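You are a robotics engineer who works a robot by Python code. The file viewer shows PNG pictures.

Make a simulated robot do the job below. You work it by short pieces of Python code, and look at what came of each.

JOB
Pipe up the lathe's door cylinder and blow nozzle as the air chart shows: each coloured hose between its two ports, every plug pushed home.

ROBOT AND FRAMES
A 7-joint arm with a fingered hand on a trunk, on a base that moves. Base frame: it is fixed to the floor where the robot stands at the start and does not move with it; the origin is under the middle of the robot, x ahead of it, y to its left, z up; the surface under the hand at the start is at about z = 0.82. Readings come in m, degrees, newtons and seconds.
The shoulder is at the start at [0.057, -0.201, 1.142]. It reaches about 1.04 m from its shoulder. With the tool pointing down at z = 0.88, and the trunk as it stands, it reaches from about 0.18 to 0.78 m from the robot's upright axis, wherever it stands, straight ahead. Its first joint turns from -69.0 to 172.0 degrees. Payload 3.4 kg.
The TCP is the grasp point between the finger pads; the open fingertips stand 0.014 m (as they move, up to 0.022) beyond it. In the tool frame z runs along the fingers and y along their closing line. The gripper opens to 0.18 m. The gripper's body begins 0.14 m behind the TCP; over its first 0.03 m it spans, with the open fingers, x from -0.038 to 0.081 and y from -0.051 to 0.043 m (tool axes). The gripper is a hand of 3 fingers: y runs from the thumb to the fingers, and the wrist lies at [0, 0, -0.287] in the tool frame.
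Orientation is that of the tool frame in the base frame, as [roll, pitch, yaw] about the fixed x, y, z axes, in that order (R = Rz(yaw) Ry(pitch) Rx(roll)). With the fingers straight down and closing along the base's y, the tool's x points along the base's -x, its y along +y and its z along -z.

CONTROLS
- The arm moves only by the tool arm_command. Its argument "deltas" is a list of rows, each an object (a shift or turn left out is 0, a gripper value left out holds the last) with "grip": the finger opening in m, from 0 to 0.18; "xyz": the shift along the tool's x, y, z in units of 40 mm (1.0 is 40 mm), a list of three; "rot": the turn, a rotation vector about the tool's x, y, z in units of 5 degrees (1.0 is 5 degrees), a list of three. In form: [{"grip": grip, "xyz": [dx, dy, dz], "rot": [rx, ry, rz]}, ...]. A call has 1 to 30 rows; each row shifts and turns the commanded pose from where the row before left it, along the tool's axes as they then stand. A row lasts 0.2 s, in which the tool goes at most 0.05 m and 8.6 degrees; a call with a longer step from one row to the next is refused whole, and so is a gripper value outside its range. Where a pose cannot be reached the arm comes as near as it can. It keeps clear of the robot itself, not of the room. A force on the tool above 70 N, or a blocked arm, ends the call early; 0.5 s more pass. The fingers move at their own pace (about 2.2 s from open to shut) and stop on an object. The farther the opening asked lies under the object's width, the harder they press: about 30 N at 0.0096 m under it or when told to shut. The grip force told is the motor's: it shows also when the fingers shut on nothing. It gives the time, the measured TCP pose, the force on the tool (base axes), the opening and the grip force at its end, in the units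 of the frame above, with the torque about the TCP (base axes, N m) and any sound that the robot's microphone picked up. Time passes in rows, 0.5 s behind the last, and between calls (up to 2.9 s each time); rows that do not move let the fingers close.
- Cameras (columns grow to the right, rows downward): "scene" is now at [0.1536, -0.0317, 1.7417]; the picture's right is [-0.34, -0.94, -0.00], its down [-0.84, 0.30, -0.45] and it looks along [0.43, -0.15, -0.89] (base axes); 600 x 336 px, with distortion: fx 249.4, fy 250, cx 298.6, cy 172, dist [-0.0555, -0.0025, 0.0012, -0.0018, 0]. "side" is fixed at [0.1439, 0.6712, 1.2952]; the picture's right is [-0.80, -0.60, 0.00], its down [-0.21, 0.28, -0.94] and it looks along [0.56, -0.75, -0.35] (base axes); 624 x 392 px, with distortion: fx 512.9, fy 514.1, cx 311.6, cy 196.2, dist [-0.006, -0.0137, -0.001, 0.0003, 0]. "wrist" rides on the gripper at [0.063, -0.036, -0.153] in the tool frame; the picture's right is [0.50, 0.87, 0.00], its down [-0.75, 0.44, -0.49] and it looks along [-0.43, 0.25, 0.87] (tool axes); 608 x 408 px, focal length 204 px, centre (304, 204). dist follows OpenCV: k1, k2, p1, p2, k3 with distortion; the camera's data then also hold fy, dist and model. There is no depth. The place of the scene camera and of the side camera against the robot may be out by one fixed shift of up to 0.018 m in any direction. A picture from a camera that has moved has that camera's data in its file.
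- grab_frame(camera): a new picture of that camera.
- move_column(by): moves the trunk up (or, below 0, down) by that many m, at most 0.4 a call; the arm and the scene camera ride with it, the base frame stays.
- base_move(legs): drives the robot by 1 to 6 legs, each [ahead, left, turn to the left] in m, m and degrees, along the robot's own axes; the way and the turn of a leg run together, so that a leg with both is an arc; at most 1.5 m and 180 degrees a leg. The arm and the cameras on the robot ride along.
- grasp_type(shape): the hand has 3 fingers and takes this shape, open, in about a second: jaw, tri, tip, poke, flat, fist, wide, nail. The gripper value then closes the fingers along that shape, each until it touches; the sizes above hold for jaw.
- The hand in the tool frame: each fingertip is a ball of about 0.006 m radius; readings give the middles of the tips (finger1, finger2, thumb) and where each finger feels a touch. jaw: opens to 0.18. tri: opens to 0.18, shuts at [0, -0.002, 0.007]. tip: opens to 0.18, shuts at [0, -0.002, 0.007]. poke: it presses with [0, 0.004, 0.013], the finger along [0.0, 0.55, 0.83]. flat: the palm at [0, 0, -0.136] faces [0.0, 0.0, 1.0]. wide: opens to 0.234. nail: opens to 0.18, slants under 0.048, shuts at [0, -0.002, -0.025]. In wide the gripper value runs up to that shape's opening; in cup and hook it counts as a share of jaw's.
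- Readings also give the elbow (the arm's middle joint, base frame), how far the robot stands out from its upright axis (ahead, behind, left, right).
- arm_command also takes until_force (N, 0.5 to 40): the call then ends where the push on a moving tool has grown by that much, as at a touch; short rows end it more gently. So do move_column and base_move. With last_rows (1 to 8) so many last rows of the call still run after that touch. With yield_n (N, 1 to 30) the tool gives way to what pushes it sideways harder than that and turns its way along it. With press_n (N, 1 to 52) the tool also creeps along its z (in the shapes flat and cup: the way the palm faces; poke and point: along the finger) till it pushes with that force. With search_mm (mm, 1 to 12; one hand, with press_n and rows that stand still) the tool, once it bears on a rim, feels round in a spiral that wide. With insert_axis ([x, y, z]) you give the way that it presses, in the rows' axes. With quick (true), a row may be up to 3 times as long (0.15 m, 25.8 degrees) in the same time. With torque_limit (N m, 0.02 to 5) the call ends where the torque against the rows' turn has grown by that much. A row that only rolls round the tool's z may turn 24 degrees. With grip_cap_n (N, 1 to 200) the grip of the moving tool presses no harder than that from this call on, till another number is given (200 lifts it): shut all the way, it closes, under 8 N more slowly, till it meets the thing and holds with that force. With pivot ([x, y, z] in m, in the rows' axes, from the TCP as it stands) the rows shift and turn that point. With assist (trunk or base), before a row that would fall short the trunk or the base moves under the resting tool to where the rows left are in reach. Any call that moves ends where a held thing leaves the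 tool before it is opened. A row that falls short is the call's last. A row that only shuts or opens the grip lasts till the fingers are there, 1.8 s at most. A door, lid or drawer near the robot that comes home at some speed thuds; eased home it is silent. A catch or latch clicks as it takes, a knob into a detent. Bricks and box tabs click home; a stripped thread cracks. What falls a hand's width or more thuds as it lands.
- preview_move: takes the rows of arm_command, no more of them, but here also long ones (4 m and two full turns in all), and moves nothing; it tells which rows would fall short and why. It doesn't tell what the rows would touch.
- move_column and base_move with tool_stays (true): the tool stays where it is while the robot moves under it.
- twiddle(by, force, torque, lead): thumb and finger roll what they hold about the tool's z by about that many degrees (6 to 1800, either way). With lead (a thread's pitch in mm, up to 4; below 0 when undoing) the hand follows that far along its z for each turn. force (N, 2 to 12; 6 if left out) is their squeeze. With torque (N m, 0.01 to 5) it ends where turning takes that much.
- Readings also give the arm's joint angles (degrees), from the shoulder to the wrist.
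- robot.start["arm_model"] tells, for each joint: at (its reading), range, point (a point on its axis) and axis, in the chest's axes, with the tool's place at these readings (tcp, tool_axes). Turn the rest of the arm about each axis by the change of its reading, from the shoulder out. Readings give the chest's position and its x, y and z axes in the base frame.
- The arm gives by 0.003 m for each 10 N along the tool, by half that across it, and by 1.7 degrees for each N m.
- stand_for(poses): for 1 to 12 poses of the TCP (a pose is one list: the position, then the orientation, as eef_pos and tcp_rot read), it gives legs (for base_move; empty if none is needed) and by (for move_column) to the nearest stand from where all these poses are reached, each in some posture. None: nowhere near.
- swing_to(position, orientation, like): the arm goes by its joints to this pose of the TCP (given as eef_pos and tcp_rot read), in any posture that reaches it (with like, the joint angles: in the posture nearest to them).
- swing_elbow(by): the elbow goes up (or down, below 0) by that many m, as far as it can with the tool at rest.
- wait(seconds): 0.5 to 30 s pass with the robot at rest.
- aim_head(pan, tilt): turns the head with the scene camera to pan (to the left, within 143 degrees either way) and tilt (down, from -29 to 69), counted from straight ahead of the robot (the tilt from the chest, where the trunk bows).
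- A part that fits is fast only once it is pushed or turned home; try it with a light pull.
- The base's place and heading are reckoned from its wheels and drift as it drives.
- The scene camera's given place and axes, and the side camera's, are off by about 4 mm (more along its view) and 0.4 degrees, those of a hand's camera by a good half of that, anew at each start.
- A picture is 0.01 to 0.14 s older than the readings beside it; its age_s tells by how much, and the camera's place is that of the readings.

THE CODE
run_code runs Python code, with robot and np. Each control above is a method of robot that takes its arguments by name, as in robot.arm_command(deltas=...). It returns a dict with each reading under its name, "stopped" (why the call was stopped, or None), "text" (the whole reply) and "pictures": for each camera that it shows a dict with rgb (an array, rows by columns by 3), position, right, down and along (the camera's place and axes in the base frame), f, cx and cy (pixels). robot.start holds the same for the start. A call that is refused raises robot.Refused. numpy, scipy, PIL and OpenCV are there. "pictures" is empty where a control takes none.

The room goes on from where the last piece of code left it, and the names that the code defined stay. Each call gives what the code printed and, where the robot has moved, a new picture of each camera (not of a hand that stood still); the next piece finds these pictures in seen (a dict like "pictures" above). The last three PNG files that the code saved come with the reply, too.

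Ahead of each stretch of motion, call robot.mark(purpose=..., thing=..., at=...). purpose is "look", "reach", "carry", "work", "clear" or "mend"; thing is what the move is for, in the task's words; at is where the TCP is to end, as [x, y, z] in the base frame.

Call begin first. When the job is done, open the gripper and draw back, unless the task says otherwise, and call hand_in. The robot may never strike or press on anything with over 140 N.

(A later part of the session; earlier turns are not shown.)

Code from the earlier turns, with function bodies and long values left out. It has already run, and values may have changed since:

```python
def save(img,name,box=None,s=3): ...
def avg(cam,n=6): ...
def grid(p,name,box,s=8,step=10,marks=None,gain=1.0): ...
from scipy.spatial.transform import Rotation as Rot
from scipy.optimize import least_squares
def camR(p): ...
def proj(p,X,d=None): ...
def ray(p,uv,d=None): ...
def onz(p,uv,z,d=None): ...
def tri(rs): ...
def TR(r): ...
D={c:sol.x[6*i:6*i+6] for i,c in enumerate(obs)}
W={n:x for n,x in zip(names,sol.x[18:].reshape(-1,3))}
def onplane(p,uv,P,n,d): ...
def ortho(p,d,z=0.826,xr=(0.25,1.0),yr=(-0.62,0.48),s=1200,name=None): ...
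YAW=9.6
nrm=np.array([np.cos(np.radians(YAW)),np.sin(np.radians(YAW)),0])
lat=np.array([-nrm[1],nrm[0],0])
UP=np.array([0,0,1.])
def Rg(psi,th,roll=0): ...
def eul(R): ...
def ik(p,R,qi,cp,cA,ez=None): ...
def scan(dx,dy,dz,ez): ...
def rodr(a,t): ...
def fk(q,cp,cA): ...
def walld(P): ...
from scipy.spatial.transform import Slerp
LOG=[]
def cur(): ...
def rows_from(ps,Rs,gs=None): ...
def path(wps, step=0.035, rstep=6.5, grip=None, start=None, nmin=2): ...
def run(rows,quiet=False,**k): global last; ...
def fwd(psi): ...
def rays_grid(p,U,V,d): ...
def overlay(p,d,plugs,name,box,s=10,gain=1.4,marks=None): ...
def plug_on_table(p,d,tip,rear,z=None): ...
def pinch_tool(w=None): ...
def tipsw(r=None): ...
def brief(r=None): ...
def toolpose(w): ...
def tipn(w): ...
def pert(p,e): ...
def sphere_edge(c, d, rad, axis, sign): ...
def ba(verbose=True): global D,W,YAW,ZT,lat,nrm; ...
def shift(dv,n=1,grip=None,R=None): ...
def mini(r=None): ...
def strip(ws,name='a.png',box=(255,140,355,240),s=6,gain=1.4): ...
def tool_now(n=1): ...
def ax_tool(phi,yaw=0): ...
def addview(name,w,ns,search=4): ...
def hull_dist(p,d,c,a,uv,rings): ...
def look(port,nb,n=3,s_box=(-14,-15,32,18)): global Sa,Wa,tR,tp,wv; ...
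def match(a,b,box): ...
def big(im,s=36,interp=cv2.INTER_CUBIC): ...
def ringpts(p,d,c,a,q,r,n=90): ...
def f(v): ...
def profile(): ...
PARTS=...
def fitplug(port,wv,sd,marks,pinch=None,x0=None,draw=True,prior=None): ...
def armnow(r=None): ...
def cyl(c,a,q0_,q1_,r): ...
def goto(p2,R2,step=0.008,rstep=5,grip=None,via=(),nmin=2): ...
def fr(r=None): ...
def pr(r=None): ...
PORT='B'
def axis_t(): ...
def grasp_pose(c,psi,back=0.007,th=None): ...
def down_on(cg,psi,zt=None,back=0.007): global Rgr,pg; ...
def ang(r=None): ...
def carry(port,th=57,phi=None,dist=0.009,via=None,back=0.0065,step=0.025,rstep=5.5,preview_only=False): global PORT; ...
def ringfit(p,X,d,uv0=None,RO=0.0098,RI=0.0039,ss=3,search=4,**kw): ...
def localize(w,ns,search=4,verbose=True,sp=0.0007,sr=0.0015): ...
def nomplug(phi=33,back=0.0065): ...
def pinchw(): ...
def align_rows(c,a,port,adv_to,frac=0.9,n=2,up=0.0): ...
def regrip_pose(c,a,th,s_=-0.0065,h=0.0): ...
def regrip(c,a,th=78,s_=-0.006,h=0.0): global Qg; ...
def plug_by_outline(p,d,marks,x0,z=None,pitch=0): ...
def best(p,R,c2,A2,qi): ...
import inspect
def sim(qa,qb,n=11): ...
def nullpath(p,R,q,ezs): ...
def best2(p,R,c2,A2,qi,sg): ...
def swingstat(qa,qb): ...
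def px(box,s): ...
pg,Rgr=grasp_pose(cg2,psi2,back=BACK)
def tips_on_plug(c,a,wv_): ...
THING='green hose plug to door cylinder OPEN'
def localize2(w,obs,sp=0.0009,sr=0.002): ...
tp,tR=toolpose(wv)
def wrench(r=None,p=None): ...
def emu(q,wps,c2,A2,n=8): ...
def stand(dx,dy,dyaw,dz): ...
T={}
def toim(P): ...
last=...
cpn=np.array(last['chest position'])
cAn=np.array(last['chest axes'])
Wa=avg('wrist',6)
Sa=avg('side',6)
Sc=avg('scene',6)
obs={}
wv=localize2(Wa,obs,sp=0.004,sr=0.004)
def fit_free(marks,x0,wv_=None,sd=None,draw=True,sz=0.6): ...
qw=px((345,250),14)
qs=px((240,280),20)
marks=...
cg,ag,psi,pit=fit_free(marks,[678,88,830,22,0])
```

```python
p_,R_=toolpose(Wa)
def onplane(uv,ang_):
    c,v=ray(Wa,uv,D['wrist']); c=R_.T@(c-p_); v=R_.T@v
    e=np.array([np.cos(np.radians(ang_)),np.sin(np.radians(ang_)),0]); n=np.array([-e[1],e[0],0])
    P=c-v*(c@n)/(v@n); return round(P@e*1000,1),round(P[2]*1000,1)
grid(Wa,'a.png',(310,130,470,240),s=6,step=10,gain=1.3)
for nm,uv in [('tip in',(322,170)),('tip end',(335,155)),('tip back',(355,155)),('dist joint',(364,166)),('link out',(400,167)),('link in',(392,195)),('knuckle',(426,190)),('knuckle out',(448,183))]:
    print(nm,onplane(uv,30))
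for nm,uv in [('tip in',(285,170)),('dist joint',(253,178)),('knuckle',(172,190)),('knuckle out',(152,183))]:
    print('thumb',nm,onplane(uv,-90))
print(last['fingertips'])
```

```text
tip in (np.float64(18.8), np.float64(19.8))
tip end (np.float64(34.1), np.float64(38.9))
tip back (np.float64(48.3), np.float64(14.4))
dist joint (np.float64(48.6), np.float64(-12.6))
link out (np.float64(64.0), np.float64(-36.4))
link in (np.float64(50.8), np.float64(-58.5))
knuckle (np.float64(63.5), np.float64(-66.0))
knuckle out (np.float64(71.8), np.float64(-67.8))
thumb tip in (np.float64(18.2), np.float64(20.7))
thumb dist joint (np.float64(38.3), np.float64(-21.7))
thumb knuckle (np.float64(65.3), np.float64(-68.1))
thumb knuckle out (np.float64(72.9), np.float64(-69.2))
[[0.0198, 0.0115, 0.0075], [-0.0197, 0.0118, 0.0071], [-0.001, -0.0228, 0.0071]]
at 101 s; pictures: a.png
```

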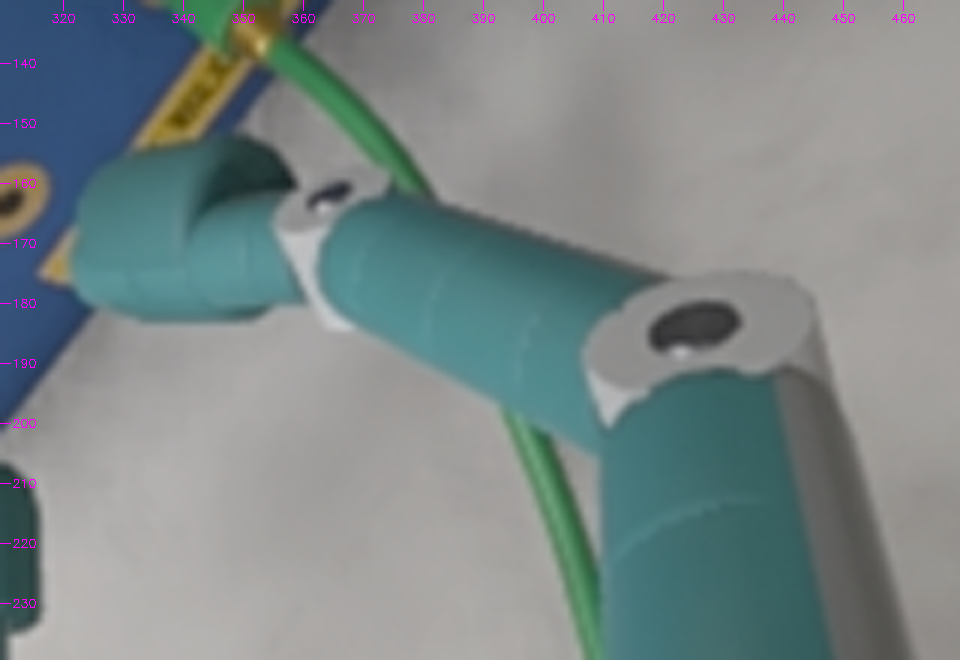

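```python
def approach(cg,psi,th,via=(),zt=0.0125,back=0.0162,go=True,step=0.03,rstep=6):
    global pg,Rgr
    pg,Rgr=grasp_pose(cg,psi,back=back,th=th); pg[2]=ZT+zt
    wps=list(via)+[(pg+0.022*UP-0.003*fwd(psi),Rgr)]
    r1=path(wps,step=step,rstep=rstep,start=(tp,tR))
    r2=path([(pg+0.008*UP,Rgr),(pg,Rgr)],step=0.010,start=wps[-1])
    r1[0]['grip']=0.032; r2[0]['grip']=0.027; r2[-2]['grip']=0.0235
    rows=r1+r2+[{},{}]
    t=robot.preview_move(deltas=rows)['text']; o=emu(np.array(last['joint angles']),wps+[(pg,Rgr)],cpn,cAn,n=5)
    print(len(rows),t.split('\n')[0],'| emu',o[-1][0].round(),'min wall %.3f'%min(walld(k[2][3]) for k in o),'min elbow z %.2f'%min(k[2][3,2] for k in o))
    if go and t.startswith('every'):
        robot.mark(purpose='reach',thing=THING,at=[float(v) for v in pg])
        run(rows,quiet=True,grip_cap_n=3); mini(); print('mean',last.get('mean force'),last['joint angles'])
        return True
def relook(ports,n=4,sp=0.002,sr=0.002,search=6):
    global Wa,wv,tp,tR
    Wa=avg('wrist',n); w0=pert(Wa,DRIFT); obs={}
    for k in ports:
        uv,t,e=ringfit(w0,W[k],D['wrist'],search=search)
        if uv is not None and e<11: obs[k]=(uv,0.2); print(k,t.round(1),round(e,1),end='; ')
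        else: print(k,'unusable',end='; ')
    wv=localize2(w0,obs,sp=sp*0.5,sr=sr) if obs else w0
    tp,tR=toolpose(wv)
DRIFT=np.array([0.0004,-0.0014,0,0,0,0])
tp,tR=toolpose(wv)
THING='yellow hose plug for valve C'
cg=cg+0.0005*ag
if approach(cg,psi,48,via=[(np.array([0.69,0.066,0.91]),Rg(20,51))],zt=0.0135):
    relook(['P','A','IN']); tips_on_plug(cg,ag,wv)
    overlay(wv,D['wrist'],[(cg,ag)],'a.png',(268,145,335,215),s=12,gain=1.4)
```

```text
12 every row is in reach | emu [ 107.   57.  -86.  133. -130.   71.   68.] min wall 0.234 min elbow z 1.05
104.0 w 0.0234 F 0.2 ft [-0.6, -1.0, 6.8] tips [[15.2, 6.3, 7.3], [-15.3, 6.4, 7.4], [0.0, -17.6, 7.2]] touch [[0.0134, 0.0101, 0.0134], [-0.0132, 0.0102, 0.0141], None] None
mean [-0.9, -0.83, 4.87] [107.3, 56.8, -85.3, 133.7, -128.9, 72.8, 68.1]
P [-0.7  0.7] 5.4; A [-0.6  0.8] 5.9; IN [-0.9  0.8] 4.3; pert [-0.0003  0.0004 -0.0005 -0.      0.0006  0.0004] res [-0.4 -0.1  0.2  0.1  0.2 -0. ]
tips on plug (s,left,up) [[-16.0, -16.5, -4.7], [-16.0, 14.0, -4.8], [-2.3, -1.3, 14.9]]
at 104 s; pictures: scene, wrist, side, a.png
```

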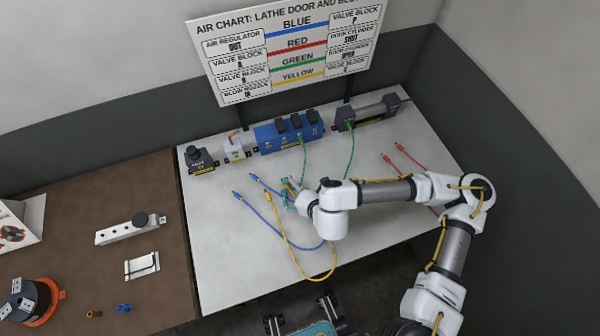

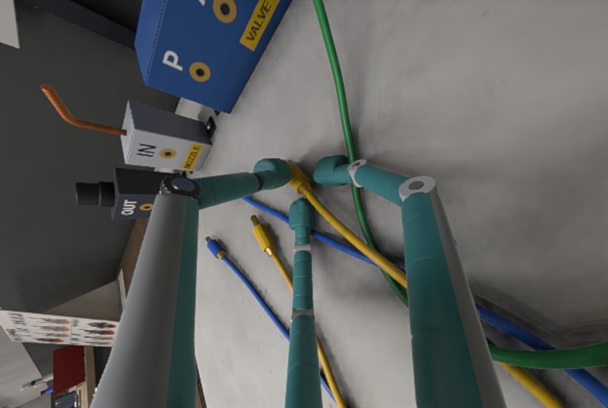

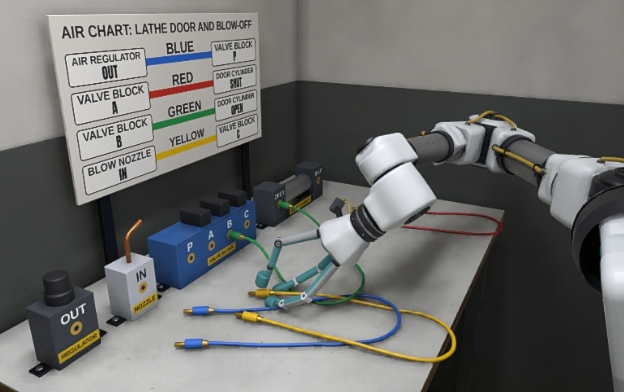

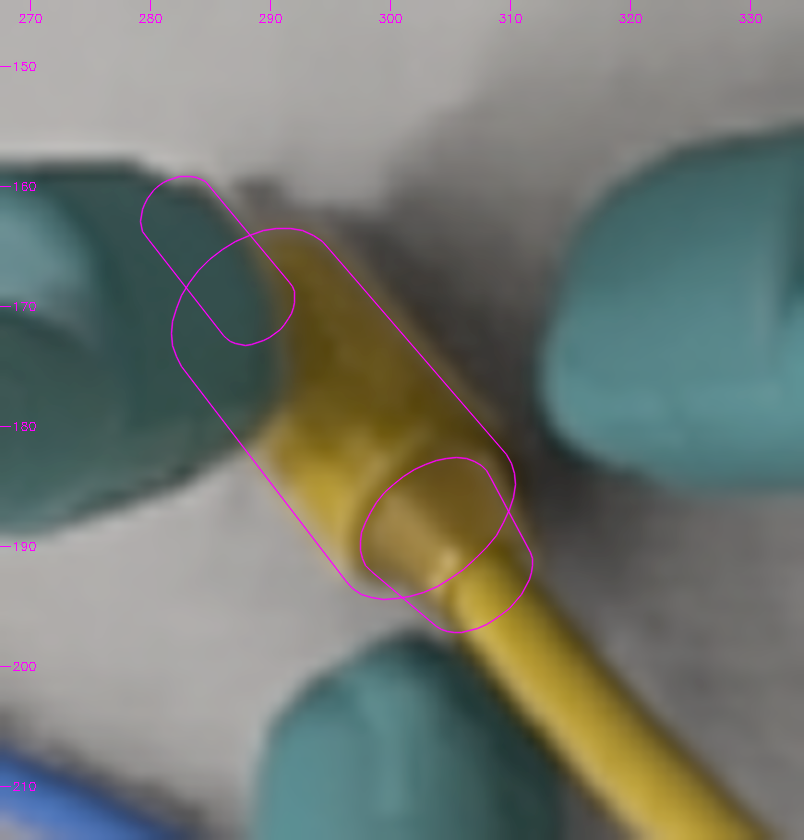

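```python
def pinch(dz=-0.0012,ds=0.0,dl=0.0):
    run(shift(dz*UP+ds*fwd(psi)+dl*np.cross(UP,fwd(psi)),1,grip=0.014)+[{'grip':0.002},{},{}],quiet=True,grip_cap_n=3); mini()
    T_=np.array(last['fingertips']); sep=T_[0,0]-T_[1,0]
    return 0.0165<sep<0.026 and last['finger_force']>1.5
def carry2(port,via,th=63,phi=25,dist=0.010,back=0.0185,hdg=None,step=0.028,rstep=5.5,go=True,lift=0.022):
    global PORT
    PORT=port
    a_t=ax_tool(phi); tip_t=np.array([0,0.003,0.007])+(back+0.028)*a_t
    R2=Rg(YAW if hdg is None else hdg,th); tgt=W[port]-dist*nrm-R2@tip_t
    p,R,_=tool_now(); p=p+DRIFT[:3]
    sl=Slerp([0,1],Rot.from_matrix([R,R2]))
    wps=[(p+lift*UP,sl(0.05).as_matrix())]+[(np.array(v,float),sl(f).as_matrix()) for v,f in via]+[(tgt-0.014*nrm+0.004*UP,R2),(tgt,R2)]
    rows=path(wps,step=step,rstep=rstep,start=(p,R))
    t=robot.preview_move(deltas=rows)['text']; o=emu(np.array(last['joint angles']),wps,cpn,cAn,n=5)
    print(len(rows),t.split('\n')[0],'| emu',o[-1][0].round(),'min wall %.3f'%min(walld(k[2][3]) for k in o),'min elbow z %.2f'%min(k[2][3,2] for k in o))
    if not go or not t.startswith('every'): return False
    robot.mark(purpose='carry',thing=THING,at=[float(v) for v in tgt])
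    run(rows+[{}],quiet=True,grip_cap_n=4); mini(); print(fr(),last['joint angles']); return True
def portlook(nb,n=5,own=True):
    global Sa
    relook(([PORT] if own else [])+nb,n=n); Sa=avg('side',n)
    d=tp-W[PORT]; print('TCP from port',(np.array([d@nrm,d@lat,d[2]])*1000).round(1),'ring px wrist',proj(wv,W[PORT],D['wrist'])[0].round(1),'side',proj(Sa,W[PORT],D['side'])[0].round(1))
    u=proj(Sa,W[PORT],D['side'])[0]; sc=1.05/np.linalg.norm(W[PORT]-Sa['position']); b=np.array((-8,-10,28,13))*sc
    global BS; BS=(int(u[0]+b[0]),int(u[1]+b[1]),int(u[0]+b[2]),int(u[1]+b[3]),int(22/sc))
    grid(Sa,'a.png',BS[:4],s=BS[4],step=2 if sc<1.15 else 4,gain=1.4); print('side box',BS)
    grid(Wa,'b.png',(270,140,330,205),s=12,step=5,gain=1.6)
if pinch(dz=-0.0005,dl=0.001):
    if carry2('C',[((0.70,0.03,0.90),0.45),((0.745,-0.04,0.897),0.85)]):
        portlook(['A','P'],own=False)
```

```text
105.1 w 0.0182 F 2.9 ft [-0.4, -0.5, 2.4] tips [[10.3, 5.4, 6.0], [-11.8, 4.7, 6.4], [0.0, -13.2, 6.1]] touch [[0.0063, 0.003, 0.0077], [-0.0061, 0.0041, 0.007], [0.0001, -0.0096, 0.0086]] None
10 every row is in reach | emu [ 105.   72.  -86.  126. -145.   61.   69.] min wall 0.184 min elbow z 1.04
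106.6 w 0.0085 F 4.2 ft [-0.9, -0.6, 0.3] tips [[5.9, 3.5, 7.1], [-6.0, 2.6, 6.2], [0.2, -6.0, 6.0]] touch None stopped in row 6: the held thing left the tool; the commanded pose is now the measured one
[-1.  -0.4  0.3] [109.2, 60.8, -80.6, 133.3, -128.3, 75.3, 66.9]
A [ 0.6 -0.9] 4.0; P [ 0.8 -1.1] 3.9; pert [ 0.0005 -0.0002  0.0004  0.0003 -0.0006 -0.0006] res [ 0.1  0.  -0.2 -0.2]
TCP from port [-139.8  119.    23.8] ring px wrist [332.5  -8.4] side [246.6 223.5]
side box (238, 213, 273, 236, 22)
at 107 s; pictures: scene, wrist, side, a.png, b.png
```

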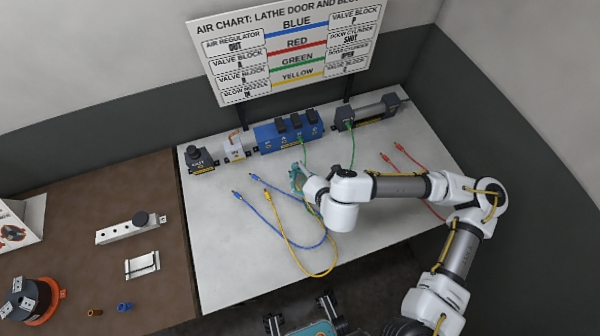

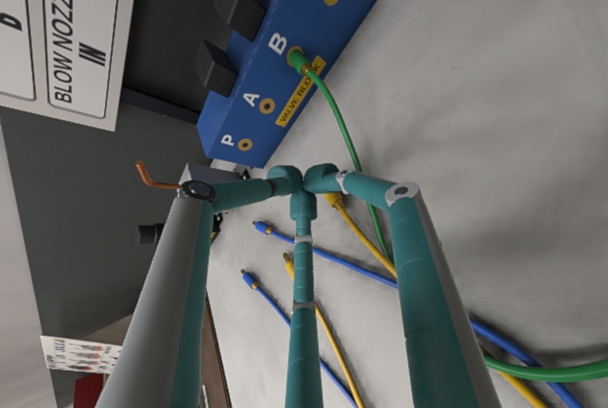

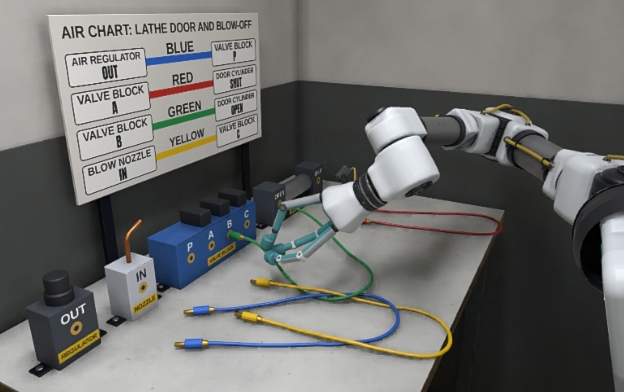

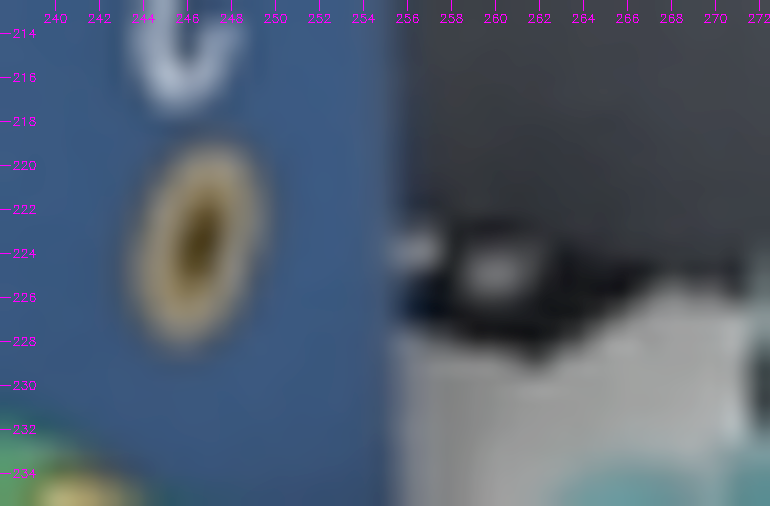

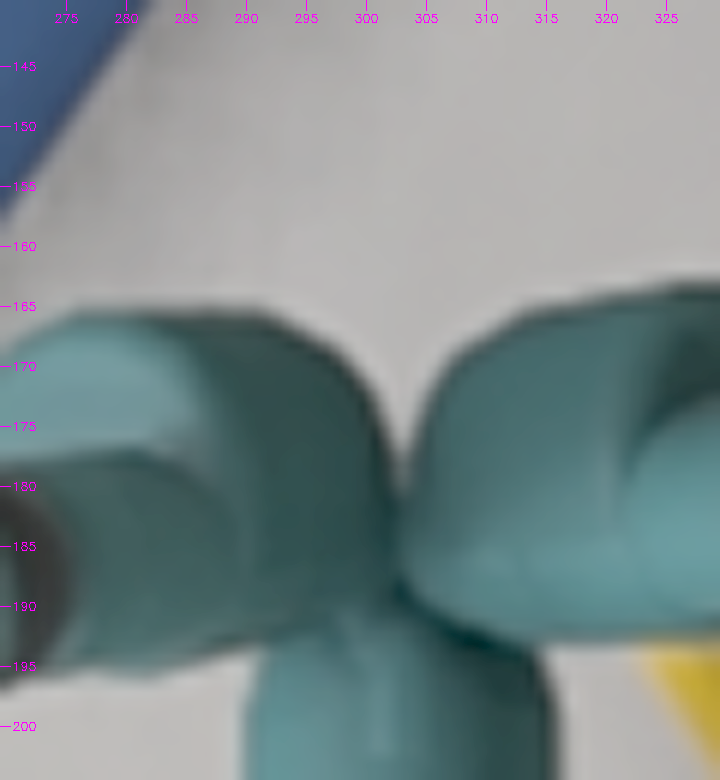

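```python
for r in LOG:
    if r['finger_force']>1.0:
        T_=np.array(r['fingertips'])*1000; tc=r.get('touch')
        tc=[None if t is None else (np.array(t)*1000).round(1).tolist() for t in tc] if tc else None
        print(r['clock'],'F',r['finger_force'],'z %.4f'%r['eef_pos'][2],T_.round(1).tolist(),tc)
grid(Wa,'a.png',(300,160,420,300),s=6,step=10,gain=1.2)
grid(Sa,'b.png',(225,250,345,330),s=8,step=10,gain=1.1)
```

```text
14.9 F 1.1 z 0.8391 [[8.8, 0.8, 5.6], [-9.9, -1.6, 6.1], [-0.5, -6.6, 6.2]] [[5.6, 2.0, 8.6], [-6.9, 0.5, 10.1], None]
23.1 F 2.7 z 0.8343 [[11.9, 4.7, 6.9], [-11.6, 5.8, 7.2], [-0.1, -9.1, 5.6]] [[7.8, 4.6, 6.6], [-9.0, 6.2, 6.7], [-1.1, -4.0, 9.1]]
25.6 F 3.4 z 0.8746 [[11.9, 4.7, 6.9], [-11.6, 5.8, 7.2], [0.1, -7.6, 5.8]] [[6.8, 4.7, 7.5], [-6.6, 5.1, 6.6], [0.0, -2.8, 8.4]]
27.8 F 2.8 z 0.8777 [[12.9, 4.0, 7.1], [-11.6, 5.8, 7.2], [0.1, -7.6, 5.8]] [[7.8, 5.5, 7.8], [-6.8, 5.1, 6.6], [-0.4, -3.3, 10.6]]
30.4 F 2.6 z 0.8768 [[12.9, 4.0, 7.1], [-11.6, 5.8, 7.2], [0.1, -7.6, 5.8]] [[6.5, 5.1, 7.8], [-7.7, 6.5, 6.5], None]
32.0 F 3.1 z 0.8784 [[11.2, 4.9, 7.2], [-11.6, 5.8, 7.2], [0.1, -7.6, 5.8]] [[6.8, 5.2, 7.9], [-7.1, 5.7, 7.7], None]
37.4 F 4.3 z 0.8600 [[12.5, 6.5, 4.8], [-10.6, 6.0, 4.5], [-0.3, -13.9, 5.7]] [[8.3, 5.0, 5.5], [-7.2, 5.3, 4.1], [-0.6, -10.2, 9.5]]
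38.4 F 3.1 z 0.8595 [[12.9, 6.8, 6.2], [-12.5, 6.3, 6.4], [0.3, -15.6, 5.8]] [[7.7, 4.6, 4.3], [-6.9, 4.6, 5.3], None]
40.1 F 4.4 z 0.8716 [[11.8, 6.5, 5.9], [-10.8, 5.5, 5.8], [0.2, -10.5, 4.6]] [[6.4, 5.0, 6.2], [-6.7, 5.0, 6.6], [0.8, -5.8, 7.3]]
41.1 F 11.3 z 0.8716 [[12.1, 6.0, 6.2], [-10.3, 5.3, 6.2], [-0.1, -8.7, 4.5]] [[7.0, 5.1, 4.6], [-6.7, 5.3, 5.0], [-0.5, -5.0, 5.8]]
43.8 F 12.5 z 0.8738 [[10.4, 7.7, 6.3], [-9.3, 7.0, 6.0], [0.6, -9.2, 5.2]] [[6.6, 6.3, 5.5], [-6.7, 5.9, 5.3], [-0.6, -4.8, 6.4]]
44.5 F 20.1 z 0.8740 [[9.2, 7.0, 5.4], [-10.8, 7.1, 4.9], [0.7, -8.4, 3.8]] [[6.5, 6.9, 5.4], [-6.6, 6.9, 4.8], [-0.5, -4.5, 5.5]]
46.9 F 20.4 z 0.8722 [[10.9, 6.2, 5.1], [-10.1, 5.2, 4.8], [-0.2, -8.6, 2.7]] [[7.3, 5.4, 4.2], [-7.1, 4.1, 5.1], [0.0, -5.1, 3.7]]
47.8 F 20.0 z 0.8737 [[9.8, 6.0, 4.8], [-10.7, 6.6, 4.9], [-0.2, -8.6, 2.7]] [[7.4, 4.9, 4.9], [-7.6, 4.7, 5.3], [0.1, -4.6, 4.0]]
49.8 F 20.1 z 0.8744 [[9.8, 6.0, 4.8], [-10.7, 6.6, 4.9], [-0.2, -6.9, 3.2]] [[6.6, 5.2, 5.3], [-6.4, 5.3, 5.2], [0.0, -4.1, 3.7]]
51.1 F 20.3 z 0.8746 [[9.8, 6.0, 4.8], [-9.9, 5.7, 4.2], [-0.2, -8.8, 3.5]] [[7.3, 4.5, 4.2], [-7.0, 4.8, 5.1], [-0.2, -4.2, 3.7]]
52.2 F 19.7 z 0.8739 [[9.8, 6.0, 4.8], [-9.9, 5.7, 4.2], [-0.2, -8.8, 3.5]] [[7.2, 5.4, 4.7], [-7.6, 3.7, 4.2], [0.5, -5.1, 4.4]]
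60.0 F 2.5 z 0.8342 [[12.5, 4.3, 5.8], [-13.1, 4.3, 6.0], [-0.3, -10.7, 5.2]] [[11.9, 8.1, 7.1], [-12.1, 8.1, 7.2], [-0.7, -5.5, 8.6]]
60.7 F 6.2 z 0.8339 [[10.4, 4.4, 6.5], [-11.6, 3.9, 6.1], [-0.7, -10.1, 6.2]] [[8.1, 4.2, 6.1], [-8.5, 3.9, 5.9], [0.1, -6.5, 7.9]]
61.2 F 10.0 z 0.8339 [[11.3, 2.6, 5.7], [-11.6, 3.9, 6.1], [0.3, -9.4, 5.6]] [[6.9, 3.5, 6.0], [-8.5, 3.8, 6.1], [-0.1, -5.5, 6.6]]
62.6 F 10.2 z 0.8461 [[11.1, 4.7, 6.1], [-11.6, 3.9, 6.1], [-0.2, -8.4, 5.2]] [[7.1, 4.4, 6.0], [-7.6, 4.1, 6.2], [0.3, -4.1, 6.4]]
65.0 F 9.9 z 0.8776 [[9.4, 4.6, 5.5], [-12.1, 6.0, 6.1], [0.4, -6.5, 4.6]] [[7.1, 4.9, 6.4], [-7.9, 5.3, 6.4], [0.4, -3.6, 7.1]]
68.3 F 9.8 z 0.8785 [[9.9, 2.9, 4.5], [-10.5, 4.0, 6.5], [0.6, -4.9, 4.5]] [[7.5, 5.3, 8.5], [-6.7, 4.9, 6.1], [1.2, -1.4, 6.6]]
81.0 F 2.9 z 0.8334 [[10.2, 4.4, 6.0], [-8.7, 2.2, 5.8], [-0.1, -10.9, 6.7]] [[9.6, 7.3, 6.7], [-7.8, 5.3, 6.8], [0.9, -7.9, 9.0]]
82.2 F 3.7 z 0.8561 [[9.4, 3.7, 6.8], [-8.7, 3.6, 5.7], [0.3, -9.8, 6.3]] [[4.4, 3.5, 6.8], [-3.9, 4.0, 7.1], [0.0, -5.0, 8.0]]
84.4 F 4.4 z 0.8776 [[8.9, 5.0, 5.4], [-9.1, 3.3, 6.4], [-0.7, -7.6, 4.4]] [[4.7, 3.7, 8.7], [-3.5, 3.5, 7.3], [1.7, -4.0, 9.6]]
85.8 F 4.2 z 0.8773 [[8.9, 5.0, 5.4], [-9.1, 3.3, 6.4], [-0.7, -7.6, 4.4]] [[5.8, 3.9, 9.4], [-4.0, 3.8, 7.2], [0.8, -4.5, 9.9]]
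87.1 F 5.0 z 0.8761 [[9.1, 4.5, 7.5], [-8.9, 2.5, 6.4], [-0.7, -4.4, 5.7]] [[5.4, 4.4, 9.7], [-4.6, 3.1, 7.2], [0.6, -2.9, 11.4]]
88.9 F 5.7 z 0.8765 [[8.5, 5.6, 6.5], [-8.0, 1.7, 5.8], [0.9, -1.4, 3.8]] [[6.3, 7.1, 11.6], [-4.6, 3.4, 9.2], [0.3, -2.0, 9.2]]
91.2 F 5.0 z 0.8784 [[8.8, 6.2, 6.7], [-8.0, 2.9, 6.2], [-0.1, -0.8, 4.6]] [[6.7, 6.6, 10.5], [-6.2, 5.3, 11.1], [0.0, 0.1, 8.2]]
93.0 F 3.6 z 0.8801 [[8.8, 6.2, 6.7], [-8.9, 3.5, 6.9], [-0.1, -0.8, 4.6]] [[6.7, 7.4, 10.4], [-6.5, 7.2, 11.9], [0.6, -0.2, 9.3]]
94.4 F 5.2 z 0.8759 [[7.7, 1.1, 6.5], [-7.6, 0.3, 5.8], [-0.5, -4.3, 5.2]] [[2.5, 1.6, 8.5], [-4.7, -0.2, 6.9], None]
105.1 F 2.9 z 0.8349 [[10.3, 5.4, 6.0], [-11.8, 4.7, 6.4], [0.0, -13.2, 6.1]] [[6.3, 3.0, 7.7], [-6.1, 4.1, 7.0], [0.1, -9.6, 8.6]]
106.6 F 4.2 z 0.8934 [[5.9, 3.5, 7.1], [-6.0, 2.6, 6.2], [0.2, -6.0, 6.0]] None
at 107 s; pictures: a.png, b.png
```

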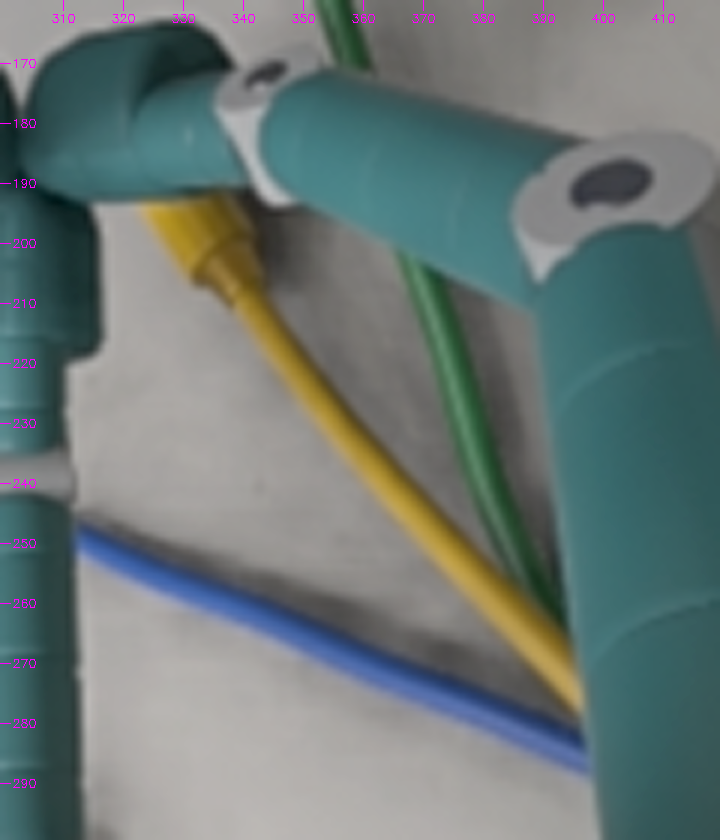

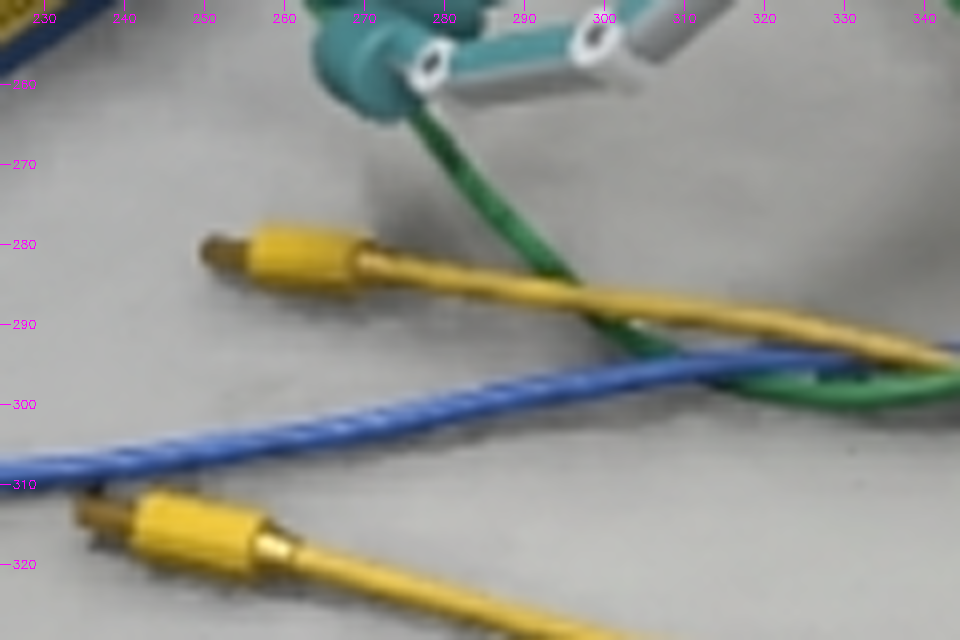

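```python
relook(['A','P'],n=6); Sa=avg('side',6)
grid(Wa,'a.png',(315,185,355,225),s=16,step=5,gain=1.3)
grid(Sa,'b.png',(242,270,292,296),s=18,step=2,gain=1.1)
Sc=avg('scene',6); ortho(Sc,D['scene'],z=0.829,xr=(0.33,0.9),yr=(-0.25,0.42),s=1400,name='c.png');
```

```text
A [ 0.2 -0.6] 4.2; P [ 0.2 -0.7] 4.2; pert [ 0.0002 -0.      0.0004  0.0003 -0.0004 -0.0002] res [ 0.1  0.  -0.2 -0.1]
at 107 s; pictures: a.png, b.png, c.png
```

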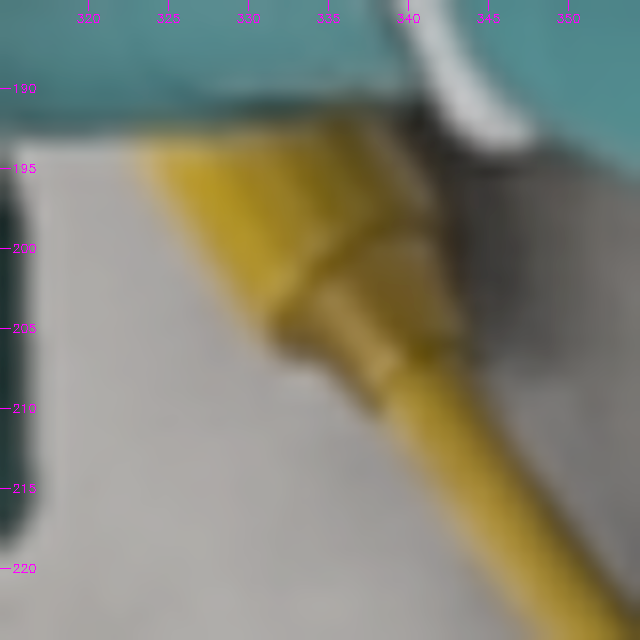

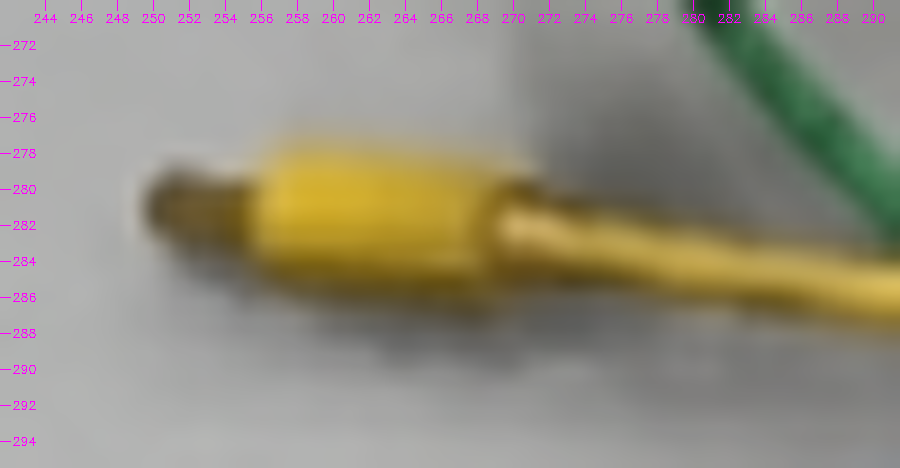

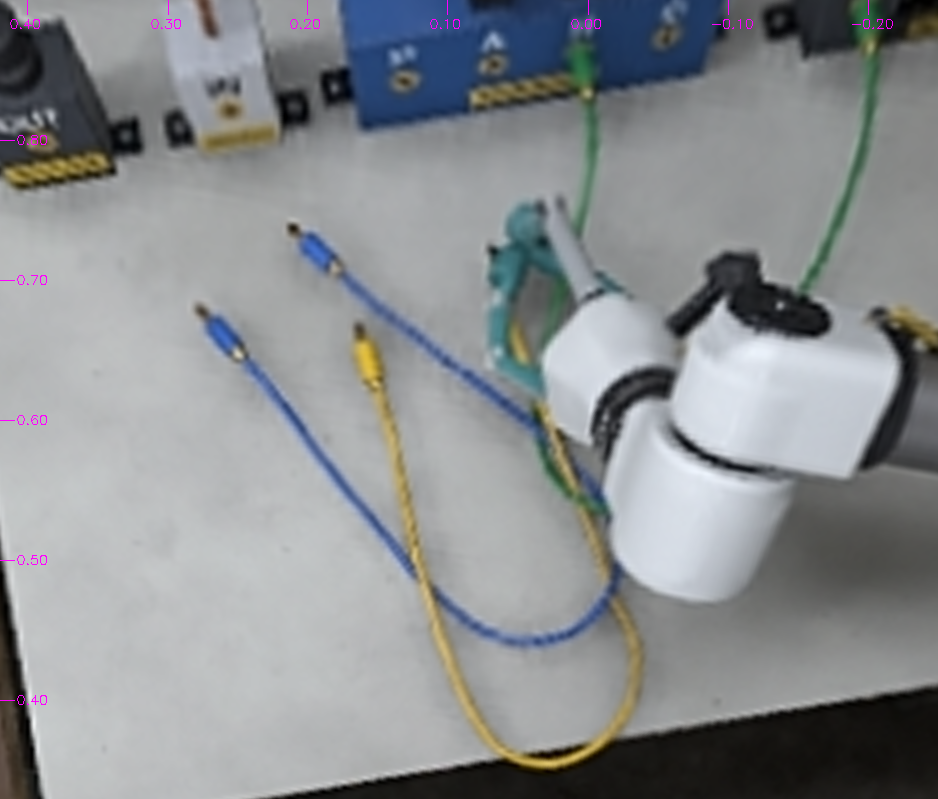

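```python
qw=px((315,185),16); qs=px((242,270),18)
marks=[('w','body',qw(137,160)),('w','body',qw(200,255)),('w','body',qw(258,335)),('w','body',qw(300,362)),('w','body',qw(400,135)),('w','body',qw(436,205)),('w','fer',qw(365,412)),('w','fer',qw(468,330)),('w','pt',qw(425,372),-20.4),
 ('s','pin',qs(142,207)),('s','pin',qs(200,170)),('s','pin',qs(200,250)),('s','body',qs(310,135)),('s','body',qs(470,160)),('s','body',qs(310,290)),('s','body',qs(470,315)),('s','pt',qs(575,243),-20.4)]
cg,ag,psi,pit=fit_free(marks,[700,62,830,15,0])
def colmask(p,col):
    I=p['rgb'].astype(float); r,g,b=I[...,0],I[...,1],I[...,2]
    if col=='g': return (g>r*1.3)&(g>b*1.17)&(g>40)
    if col=='y': return (r>b*1.7)&(g>b*1.45)&(r>90)&(r<g*1.45)
    if col=='b': return (b>r*1.5)&(b>g*1.2)&(b>60)
    if col=='r': return (r>g*1.7)&(r>b*1.7)&(r>60)
from scipy.ndimage import distance_transform_edt, map_coordinates
def hose_pts(col,xs,yr,zr=(0.824,0.88),views=None):
    views=views or [(wv,D['wrist']),(Sa,D['side'])]
    DT=[distance_transform_edt(~colmask(p,col))-distance_transform_edt(colmask(p,col)) for p,d in views]
    for x in xs:
        Y,Z=np.meshgrid(np.arange(*yr,0.001),np.arange(*zr,0.001)); P=np.stack([np.full(Y.size,x),Y.ravel(),Z.ravel()],1)
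        e=sum(map_coordinates(dt,proj(p,P,d)[:,::-1].T,order=1,mode='nearest') for dt,(p,d) in zip(DT,views))
        i=np.argmin(e); print(P[i].round(3),round(e[i],1))
hose_pts('g',[0.72,0.70,0.68,0.66,0.64],(-0.01,0.06))
```

```text
centre,yaw,pitch [698.6  62.  829.6  15.2  -5.4] res [-1.8 -0.9 -0.2  0.3  0.1  0.3  2.3  0.4  0.7 -0.2 -0.8 -0.2  1.  -0.1  2.1  1.2  0.4  0.2  0.9  1.   0.7]
[0.72  0.014 0.843] 2.4
[0.7   0.017 0.842] -3.9
[0.68  0.024 0.83 ] 11.7
[0.66  0.029 0.83 ] -4.6
[0.64  0.035 0.824] -0.6
at 107 s; pictures: a.png, b.png
```

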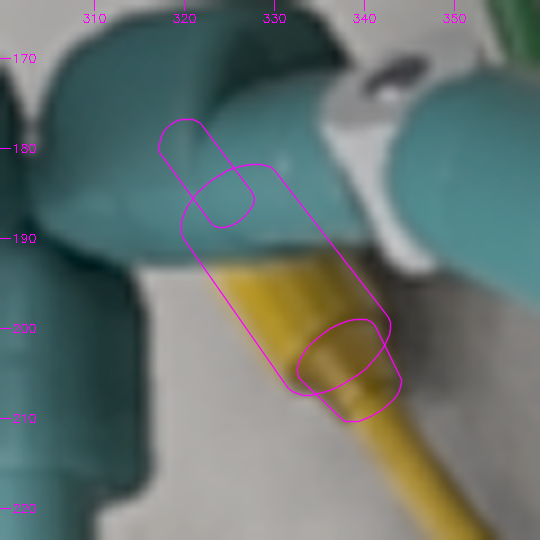

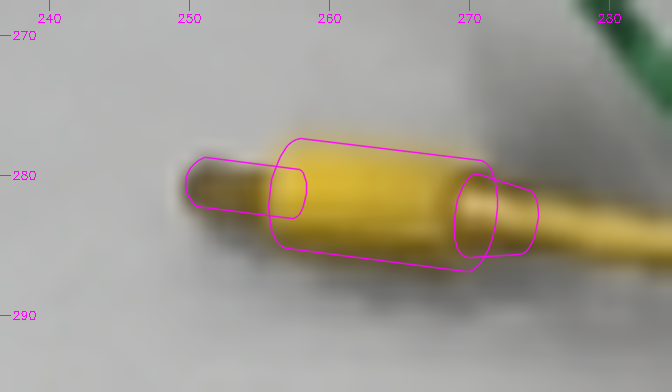

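```python
def approach(cg,psi,th,via=(),zt=0.0125,back=0.0195,go=True,step=0.03,rstep=6,w=0.0235,dl=0.0,purpose='reach'):
    global pg,Rgr
    pg,Rgr=grasp_pose(cg+dl*np.cross(UP,fwd(psi)),psi,back=back,th=th); pg[2]=ZT+zt
    wps=list(via)+[(pg+0.022*UP-0.003*fwd(psi),Rgr)]
    r1=path(wps,step=step,rstep=rstep,start=(tp,tR))
    r2=path([(pg+0.008*UP,Rgr),(pg,Rgr)],step=0.010,start=wps[-1])
    r1[0]['grip']=0.031; r2[0]['grip']=0.027; r2[-2]['grip']=w
    rows=r1+r2+[{},{}]
    t=robot.preview_move(deltas=rows)['text']; o=emu(np.array(last['joint angles']),wps+[(pg,Rgr)],cpn,cAn,n=5)
    print(len(rows),t.split('\n')[0],'| emu',o[-1][0].round(),'min wall %.3f'%min(walld(k[2][3]) for k in o),'min elbow z %.2f'%min(k[2][3,2] for k in o))
    if go and t.startswith('every'):
        robot.mark(purpose=purpose,thing=THING,at=[float(v) for v in pg])
        run(rows,quiet=True,grip_cap_n=3); mini(); print('mean',last.get('mean force'),last['joint angles'])
        return True
THING='yellow hose plug for valve C, slipped onto the table'
if approach(cg,psi,52,zt=0.013,back=0.0195,w=0.022,dl=0.001,step=0.02,purpose='mend'):
    relook(['P','A','IN']); tips_on_plug(cg,ag,wv)
    overlay(wv,D['wrist'],[(cg,ag)],'a.png',(268,140,365,215),s=9,gain=1.4)
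```

```text
9 every row is in reach | emu [ 103.   57.  -84.  135. -138.   79.   76.] min wall 0.226 min elbow z 1.04
109.4 w 0.0204 F 0.0 ft [-0.1, 0.6, 4.4] tips [[14.2, 7.3, 6.5], [-14.1, 8.2, 7.0], [0.1, -18.0, 8.1]] touch [None, [-0.0117, 0.0114, 0.014], None] None
mean [-0.57, -0.63, 3.83] [104.4, 55.7, -85.0, 135.0, -138.0, 79.7, 77.1]
P [-0.5  0.8] 4.7; A [-0.4  0.9] 5.0; IN [  3.1 -11.3] 2.0; pert [-0.001   0.0001 -0.0019  0.0331  0.0078 -0.0118] res [ 11.6   4.1   2.1   0.4 -17.   -5.4]
tips on plug (s,left,up) [[-20.1, -9.2, -3.3], [-20.0, 19.1, -3.5], [-5.1, 4.2, 17.6]]
at 109 s; pictures: scene, wrist, side, a.png
```

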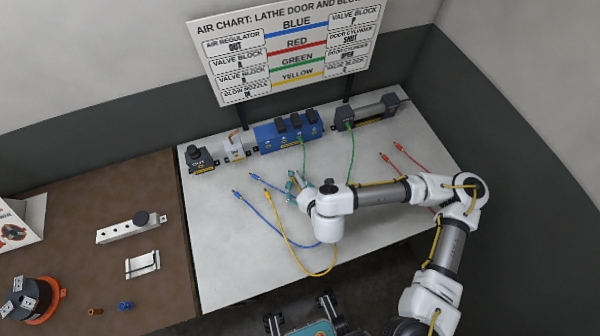

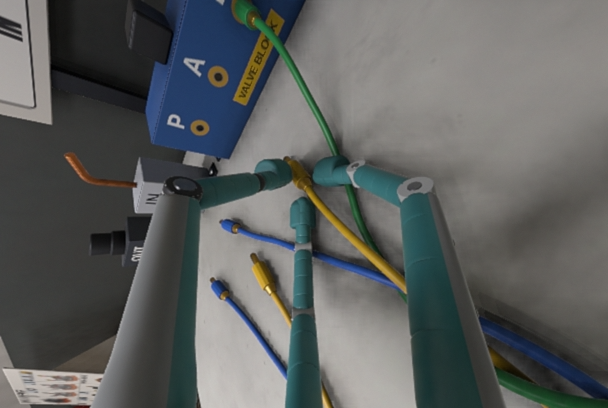

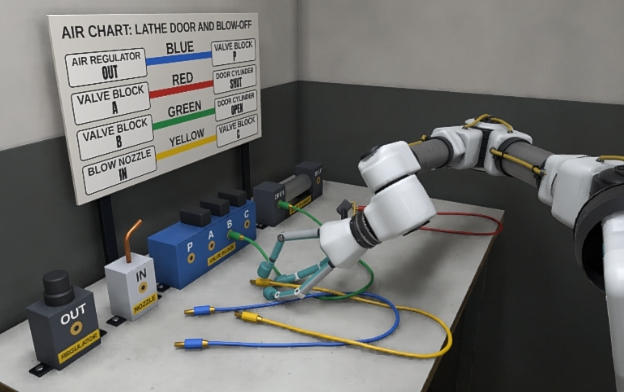

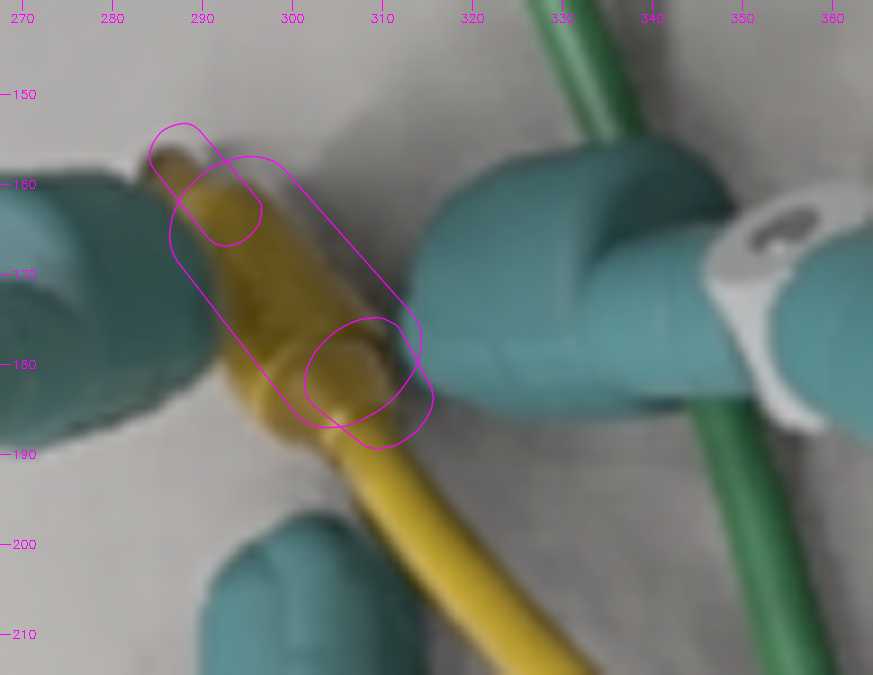

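```python
def relook(ports,n=4,sp=0.002,sr=0.002,search=4,mask=None):
    global Wa,wv,tp,tR
    Wa=avg('wrist',n); w0=pert(Wa,DRIFT); obs={}
    for k in ports:
        uv,t,e=ringfit(w0,W[k],D['wrist'],search=search,mask=mask)
        if uv is not None and 2.6<e<11 and np.linalg.norm(t)<4: obs[k]=(uv,0.2); print(k,t.round(1),round(e,1),end='; ')
        else: print(k,'unusable',end='; ')
    wv=localize2(w0,obs,sp=sp*0.5,sr=sr) if obs else w0
    tp,tR=toolpose(wv)
relook(['P','A']); tips_on_plug(cg,ag,wv)
overlay(wv,D['wrist'],[(cg,ag)],'a.png',(268,145,335,215),s=11,gain=1.4)
```

```text
P [-0.5  0.8] 4.9; A [-0.4  0.9] 5.1; pert [-0.0003  0.0002 -0.0006  0.      0.0007  0.0002] res [-0.1 -0.1  0.2  0.2]
tips on plug (s,left,up) [[-20.2, -12.4, -3.9], [-20.3, 15.9, -5.0], [-5.3, 1.7, 16.5]]
at 109 s; pictures: a.png
```

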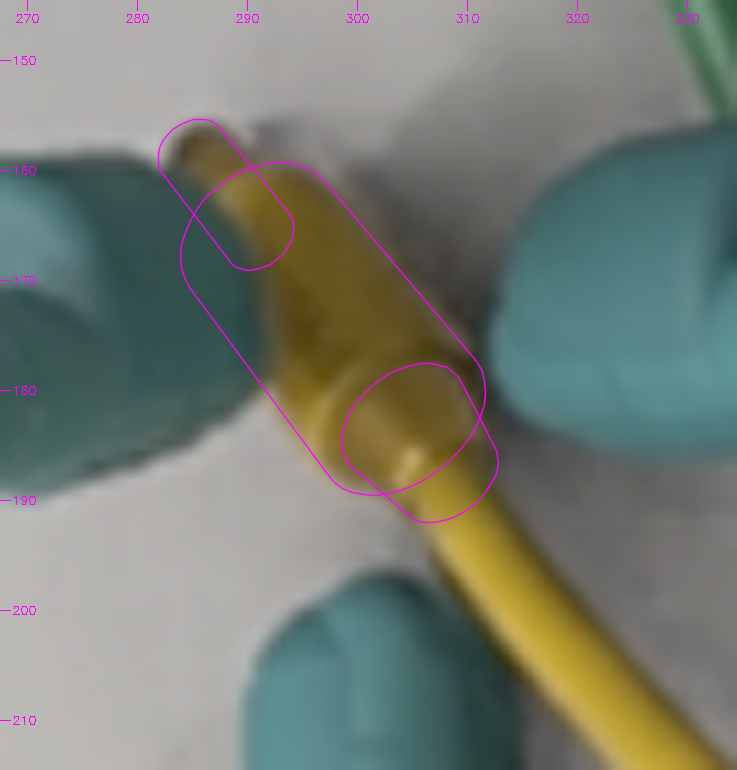

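```python
def pinch(dz=-0.0015,ds=0.0015,dl=0.0):
    l=np.cross(UP,fwd(psi))
    run(shift(dz*UP+dl*l+0.3*ds*fwd(psi),1,grip=0.012)+shift(0.7*ds*fwd(psi),1,grip=0.0)+[{},{},{}],quiet=True,grip_cap_n=3.5); mini()
    T_=np.array(last['fingertips']); sep=T_[0,0]-T_[1,0]; print('sep',round(sep*1000,1))
    return 0.0155<sep<0.0205 and last['finger_force']>1.5
pinch(dz=-0.0012,ds=0.0017,dl=-0.001)
Wa=avg('wrist',4); grid(Wa,'a.png',(268,145,335,215),s=11,step=5,gain=1.4)
```

```text
110.6 w 0.0141 F 3.4 ft [-1.1, 0.0, 2.6] tips [[9.6, 3.8, 6.3], [-8.9, 4.8, 6.3], [0.0, -10.8, 6.0]] touch [[0.0053, 0.0038, 0.0067], [-0.0045, 0.0038, 0.0072], [0.001, -0.0063, 0.0086]] None
sep 18.5
at 111 s; pictures: scene, wrist, side, a.png
```

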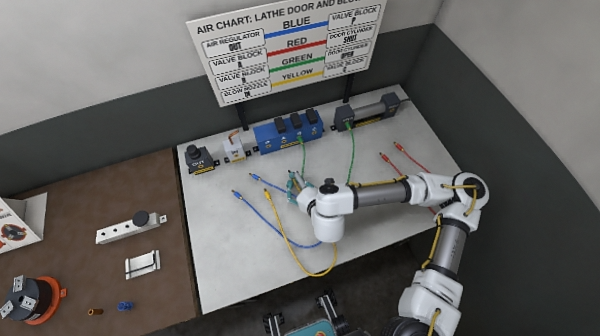

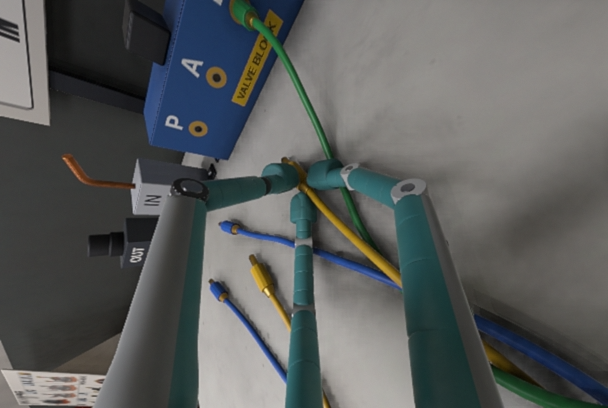

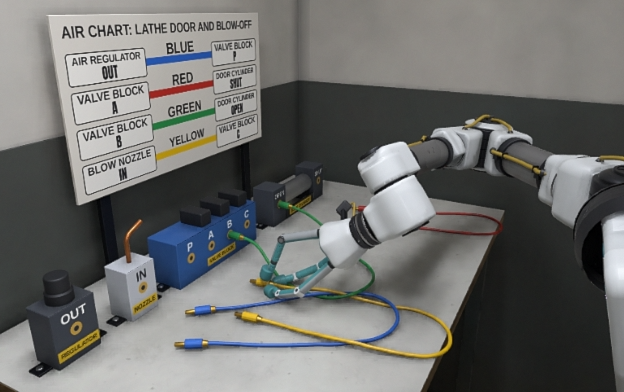

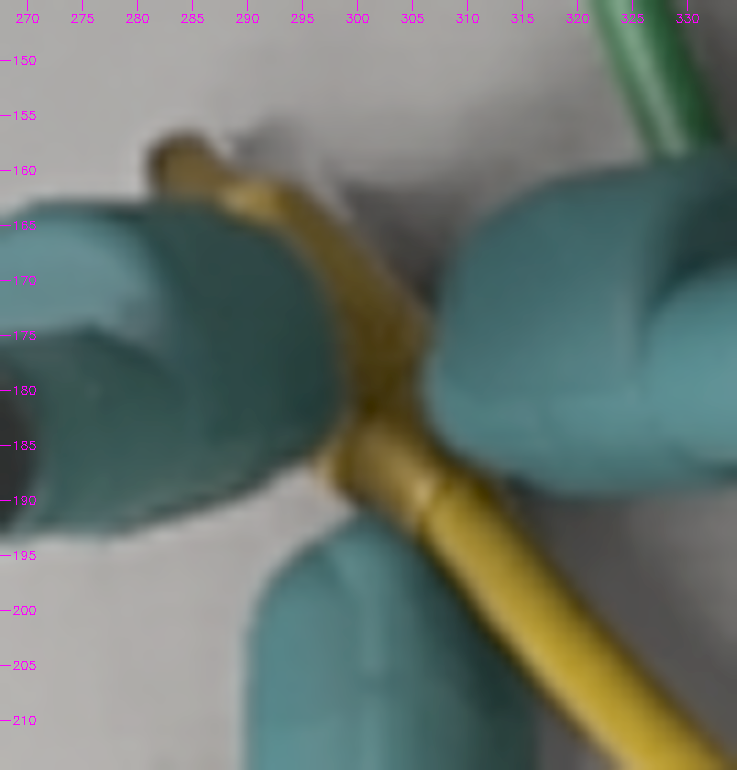

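```python
THING='yellow hose plug to valve C'
robot.mark(purpose='carry',thing=THING,at=[float(v) for v in W['C']-0.059*nrm+0.008*UP])
p,R,_=tool_now()
rows=path([(p+0.008*UP,R),(p+0.036*UP+0.002*fwd(psi),Rg(psi-1,56))],step=0.009,rstep=3,start=(p,R))
run(rows+[{}],quiet=True,grip_cap_n=4.5); mini(); print(len(rows),fr())
Wa=avg('wrist',4); grid(Wa,'a.png',(268,145,335,215),s=11,step=5,gain=1.4)
```

```text
112.3 w 0.0103 F 3.2 ft [0.3, 0.4, -0.5] tips [[9.8, 5.6, 7.2], [-8.5, 5.1, 6.6], [0.6, -10.2, 5.5]] touch [[0.0044, 0.0048, 0.0087], [-0.0046, 0.0045, 0.0084], [0.0, -0.005, 0.0089]] None
6 [ 0.4  0.3 -0.5]
at 112 s; pictures: scene, wrist, side, a.png
```

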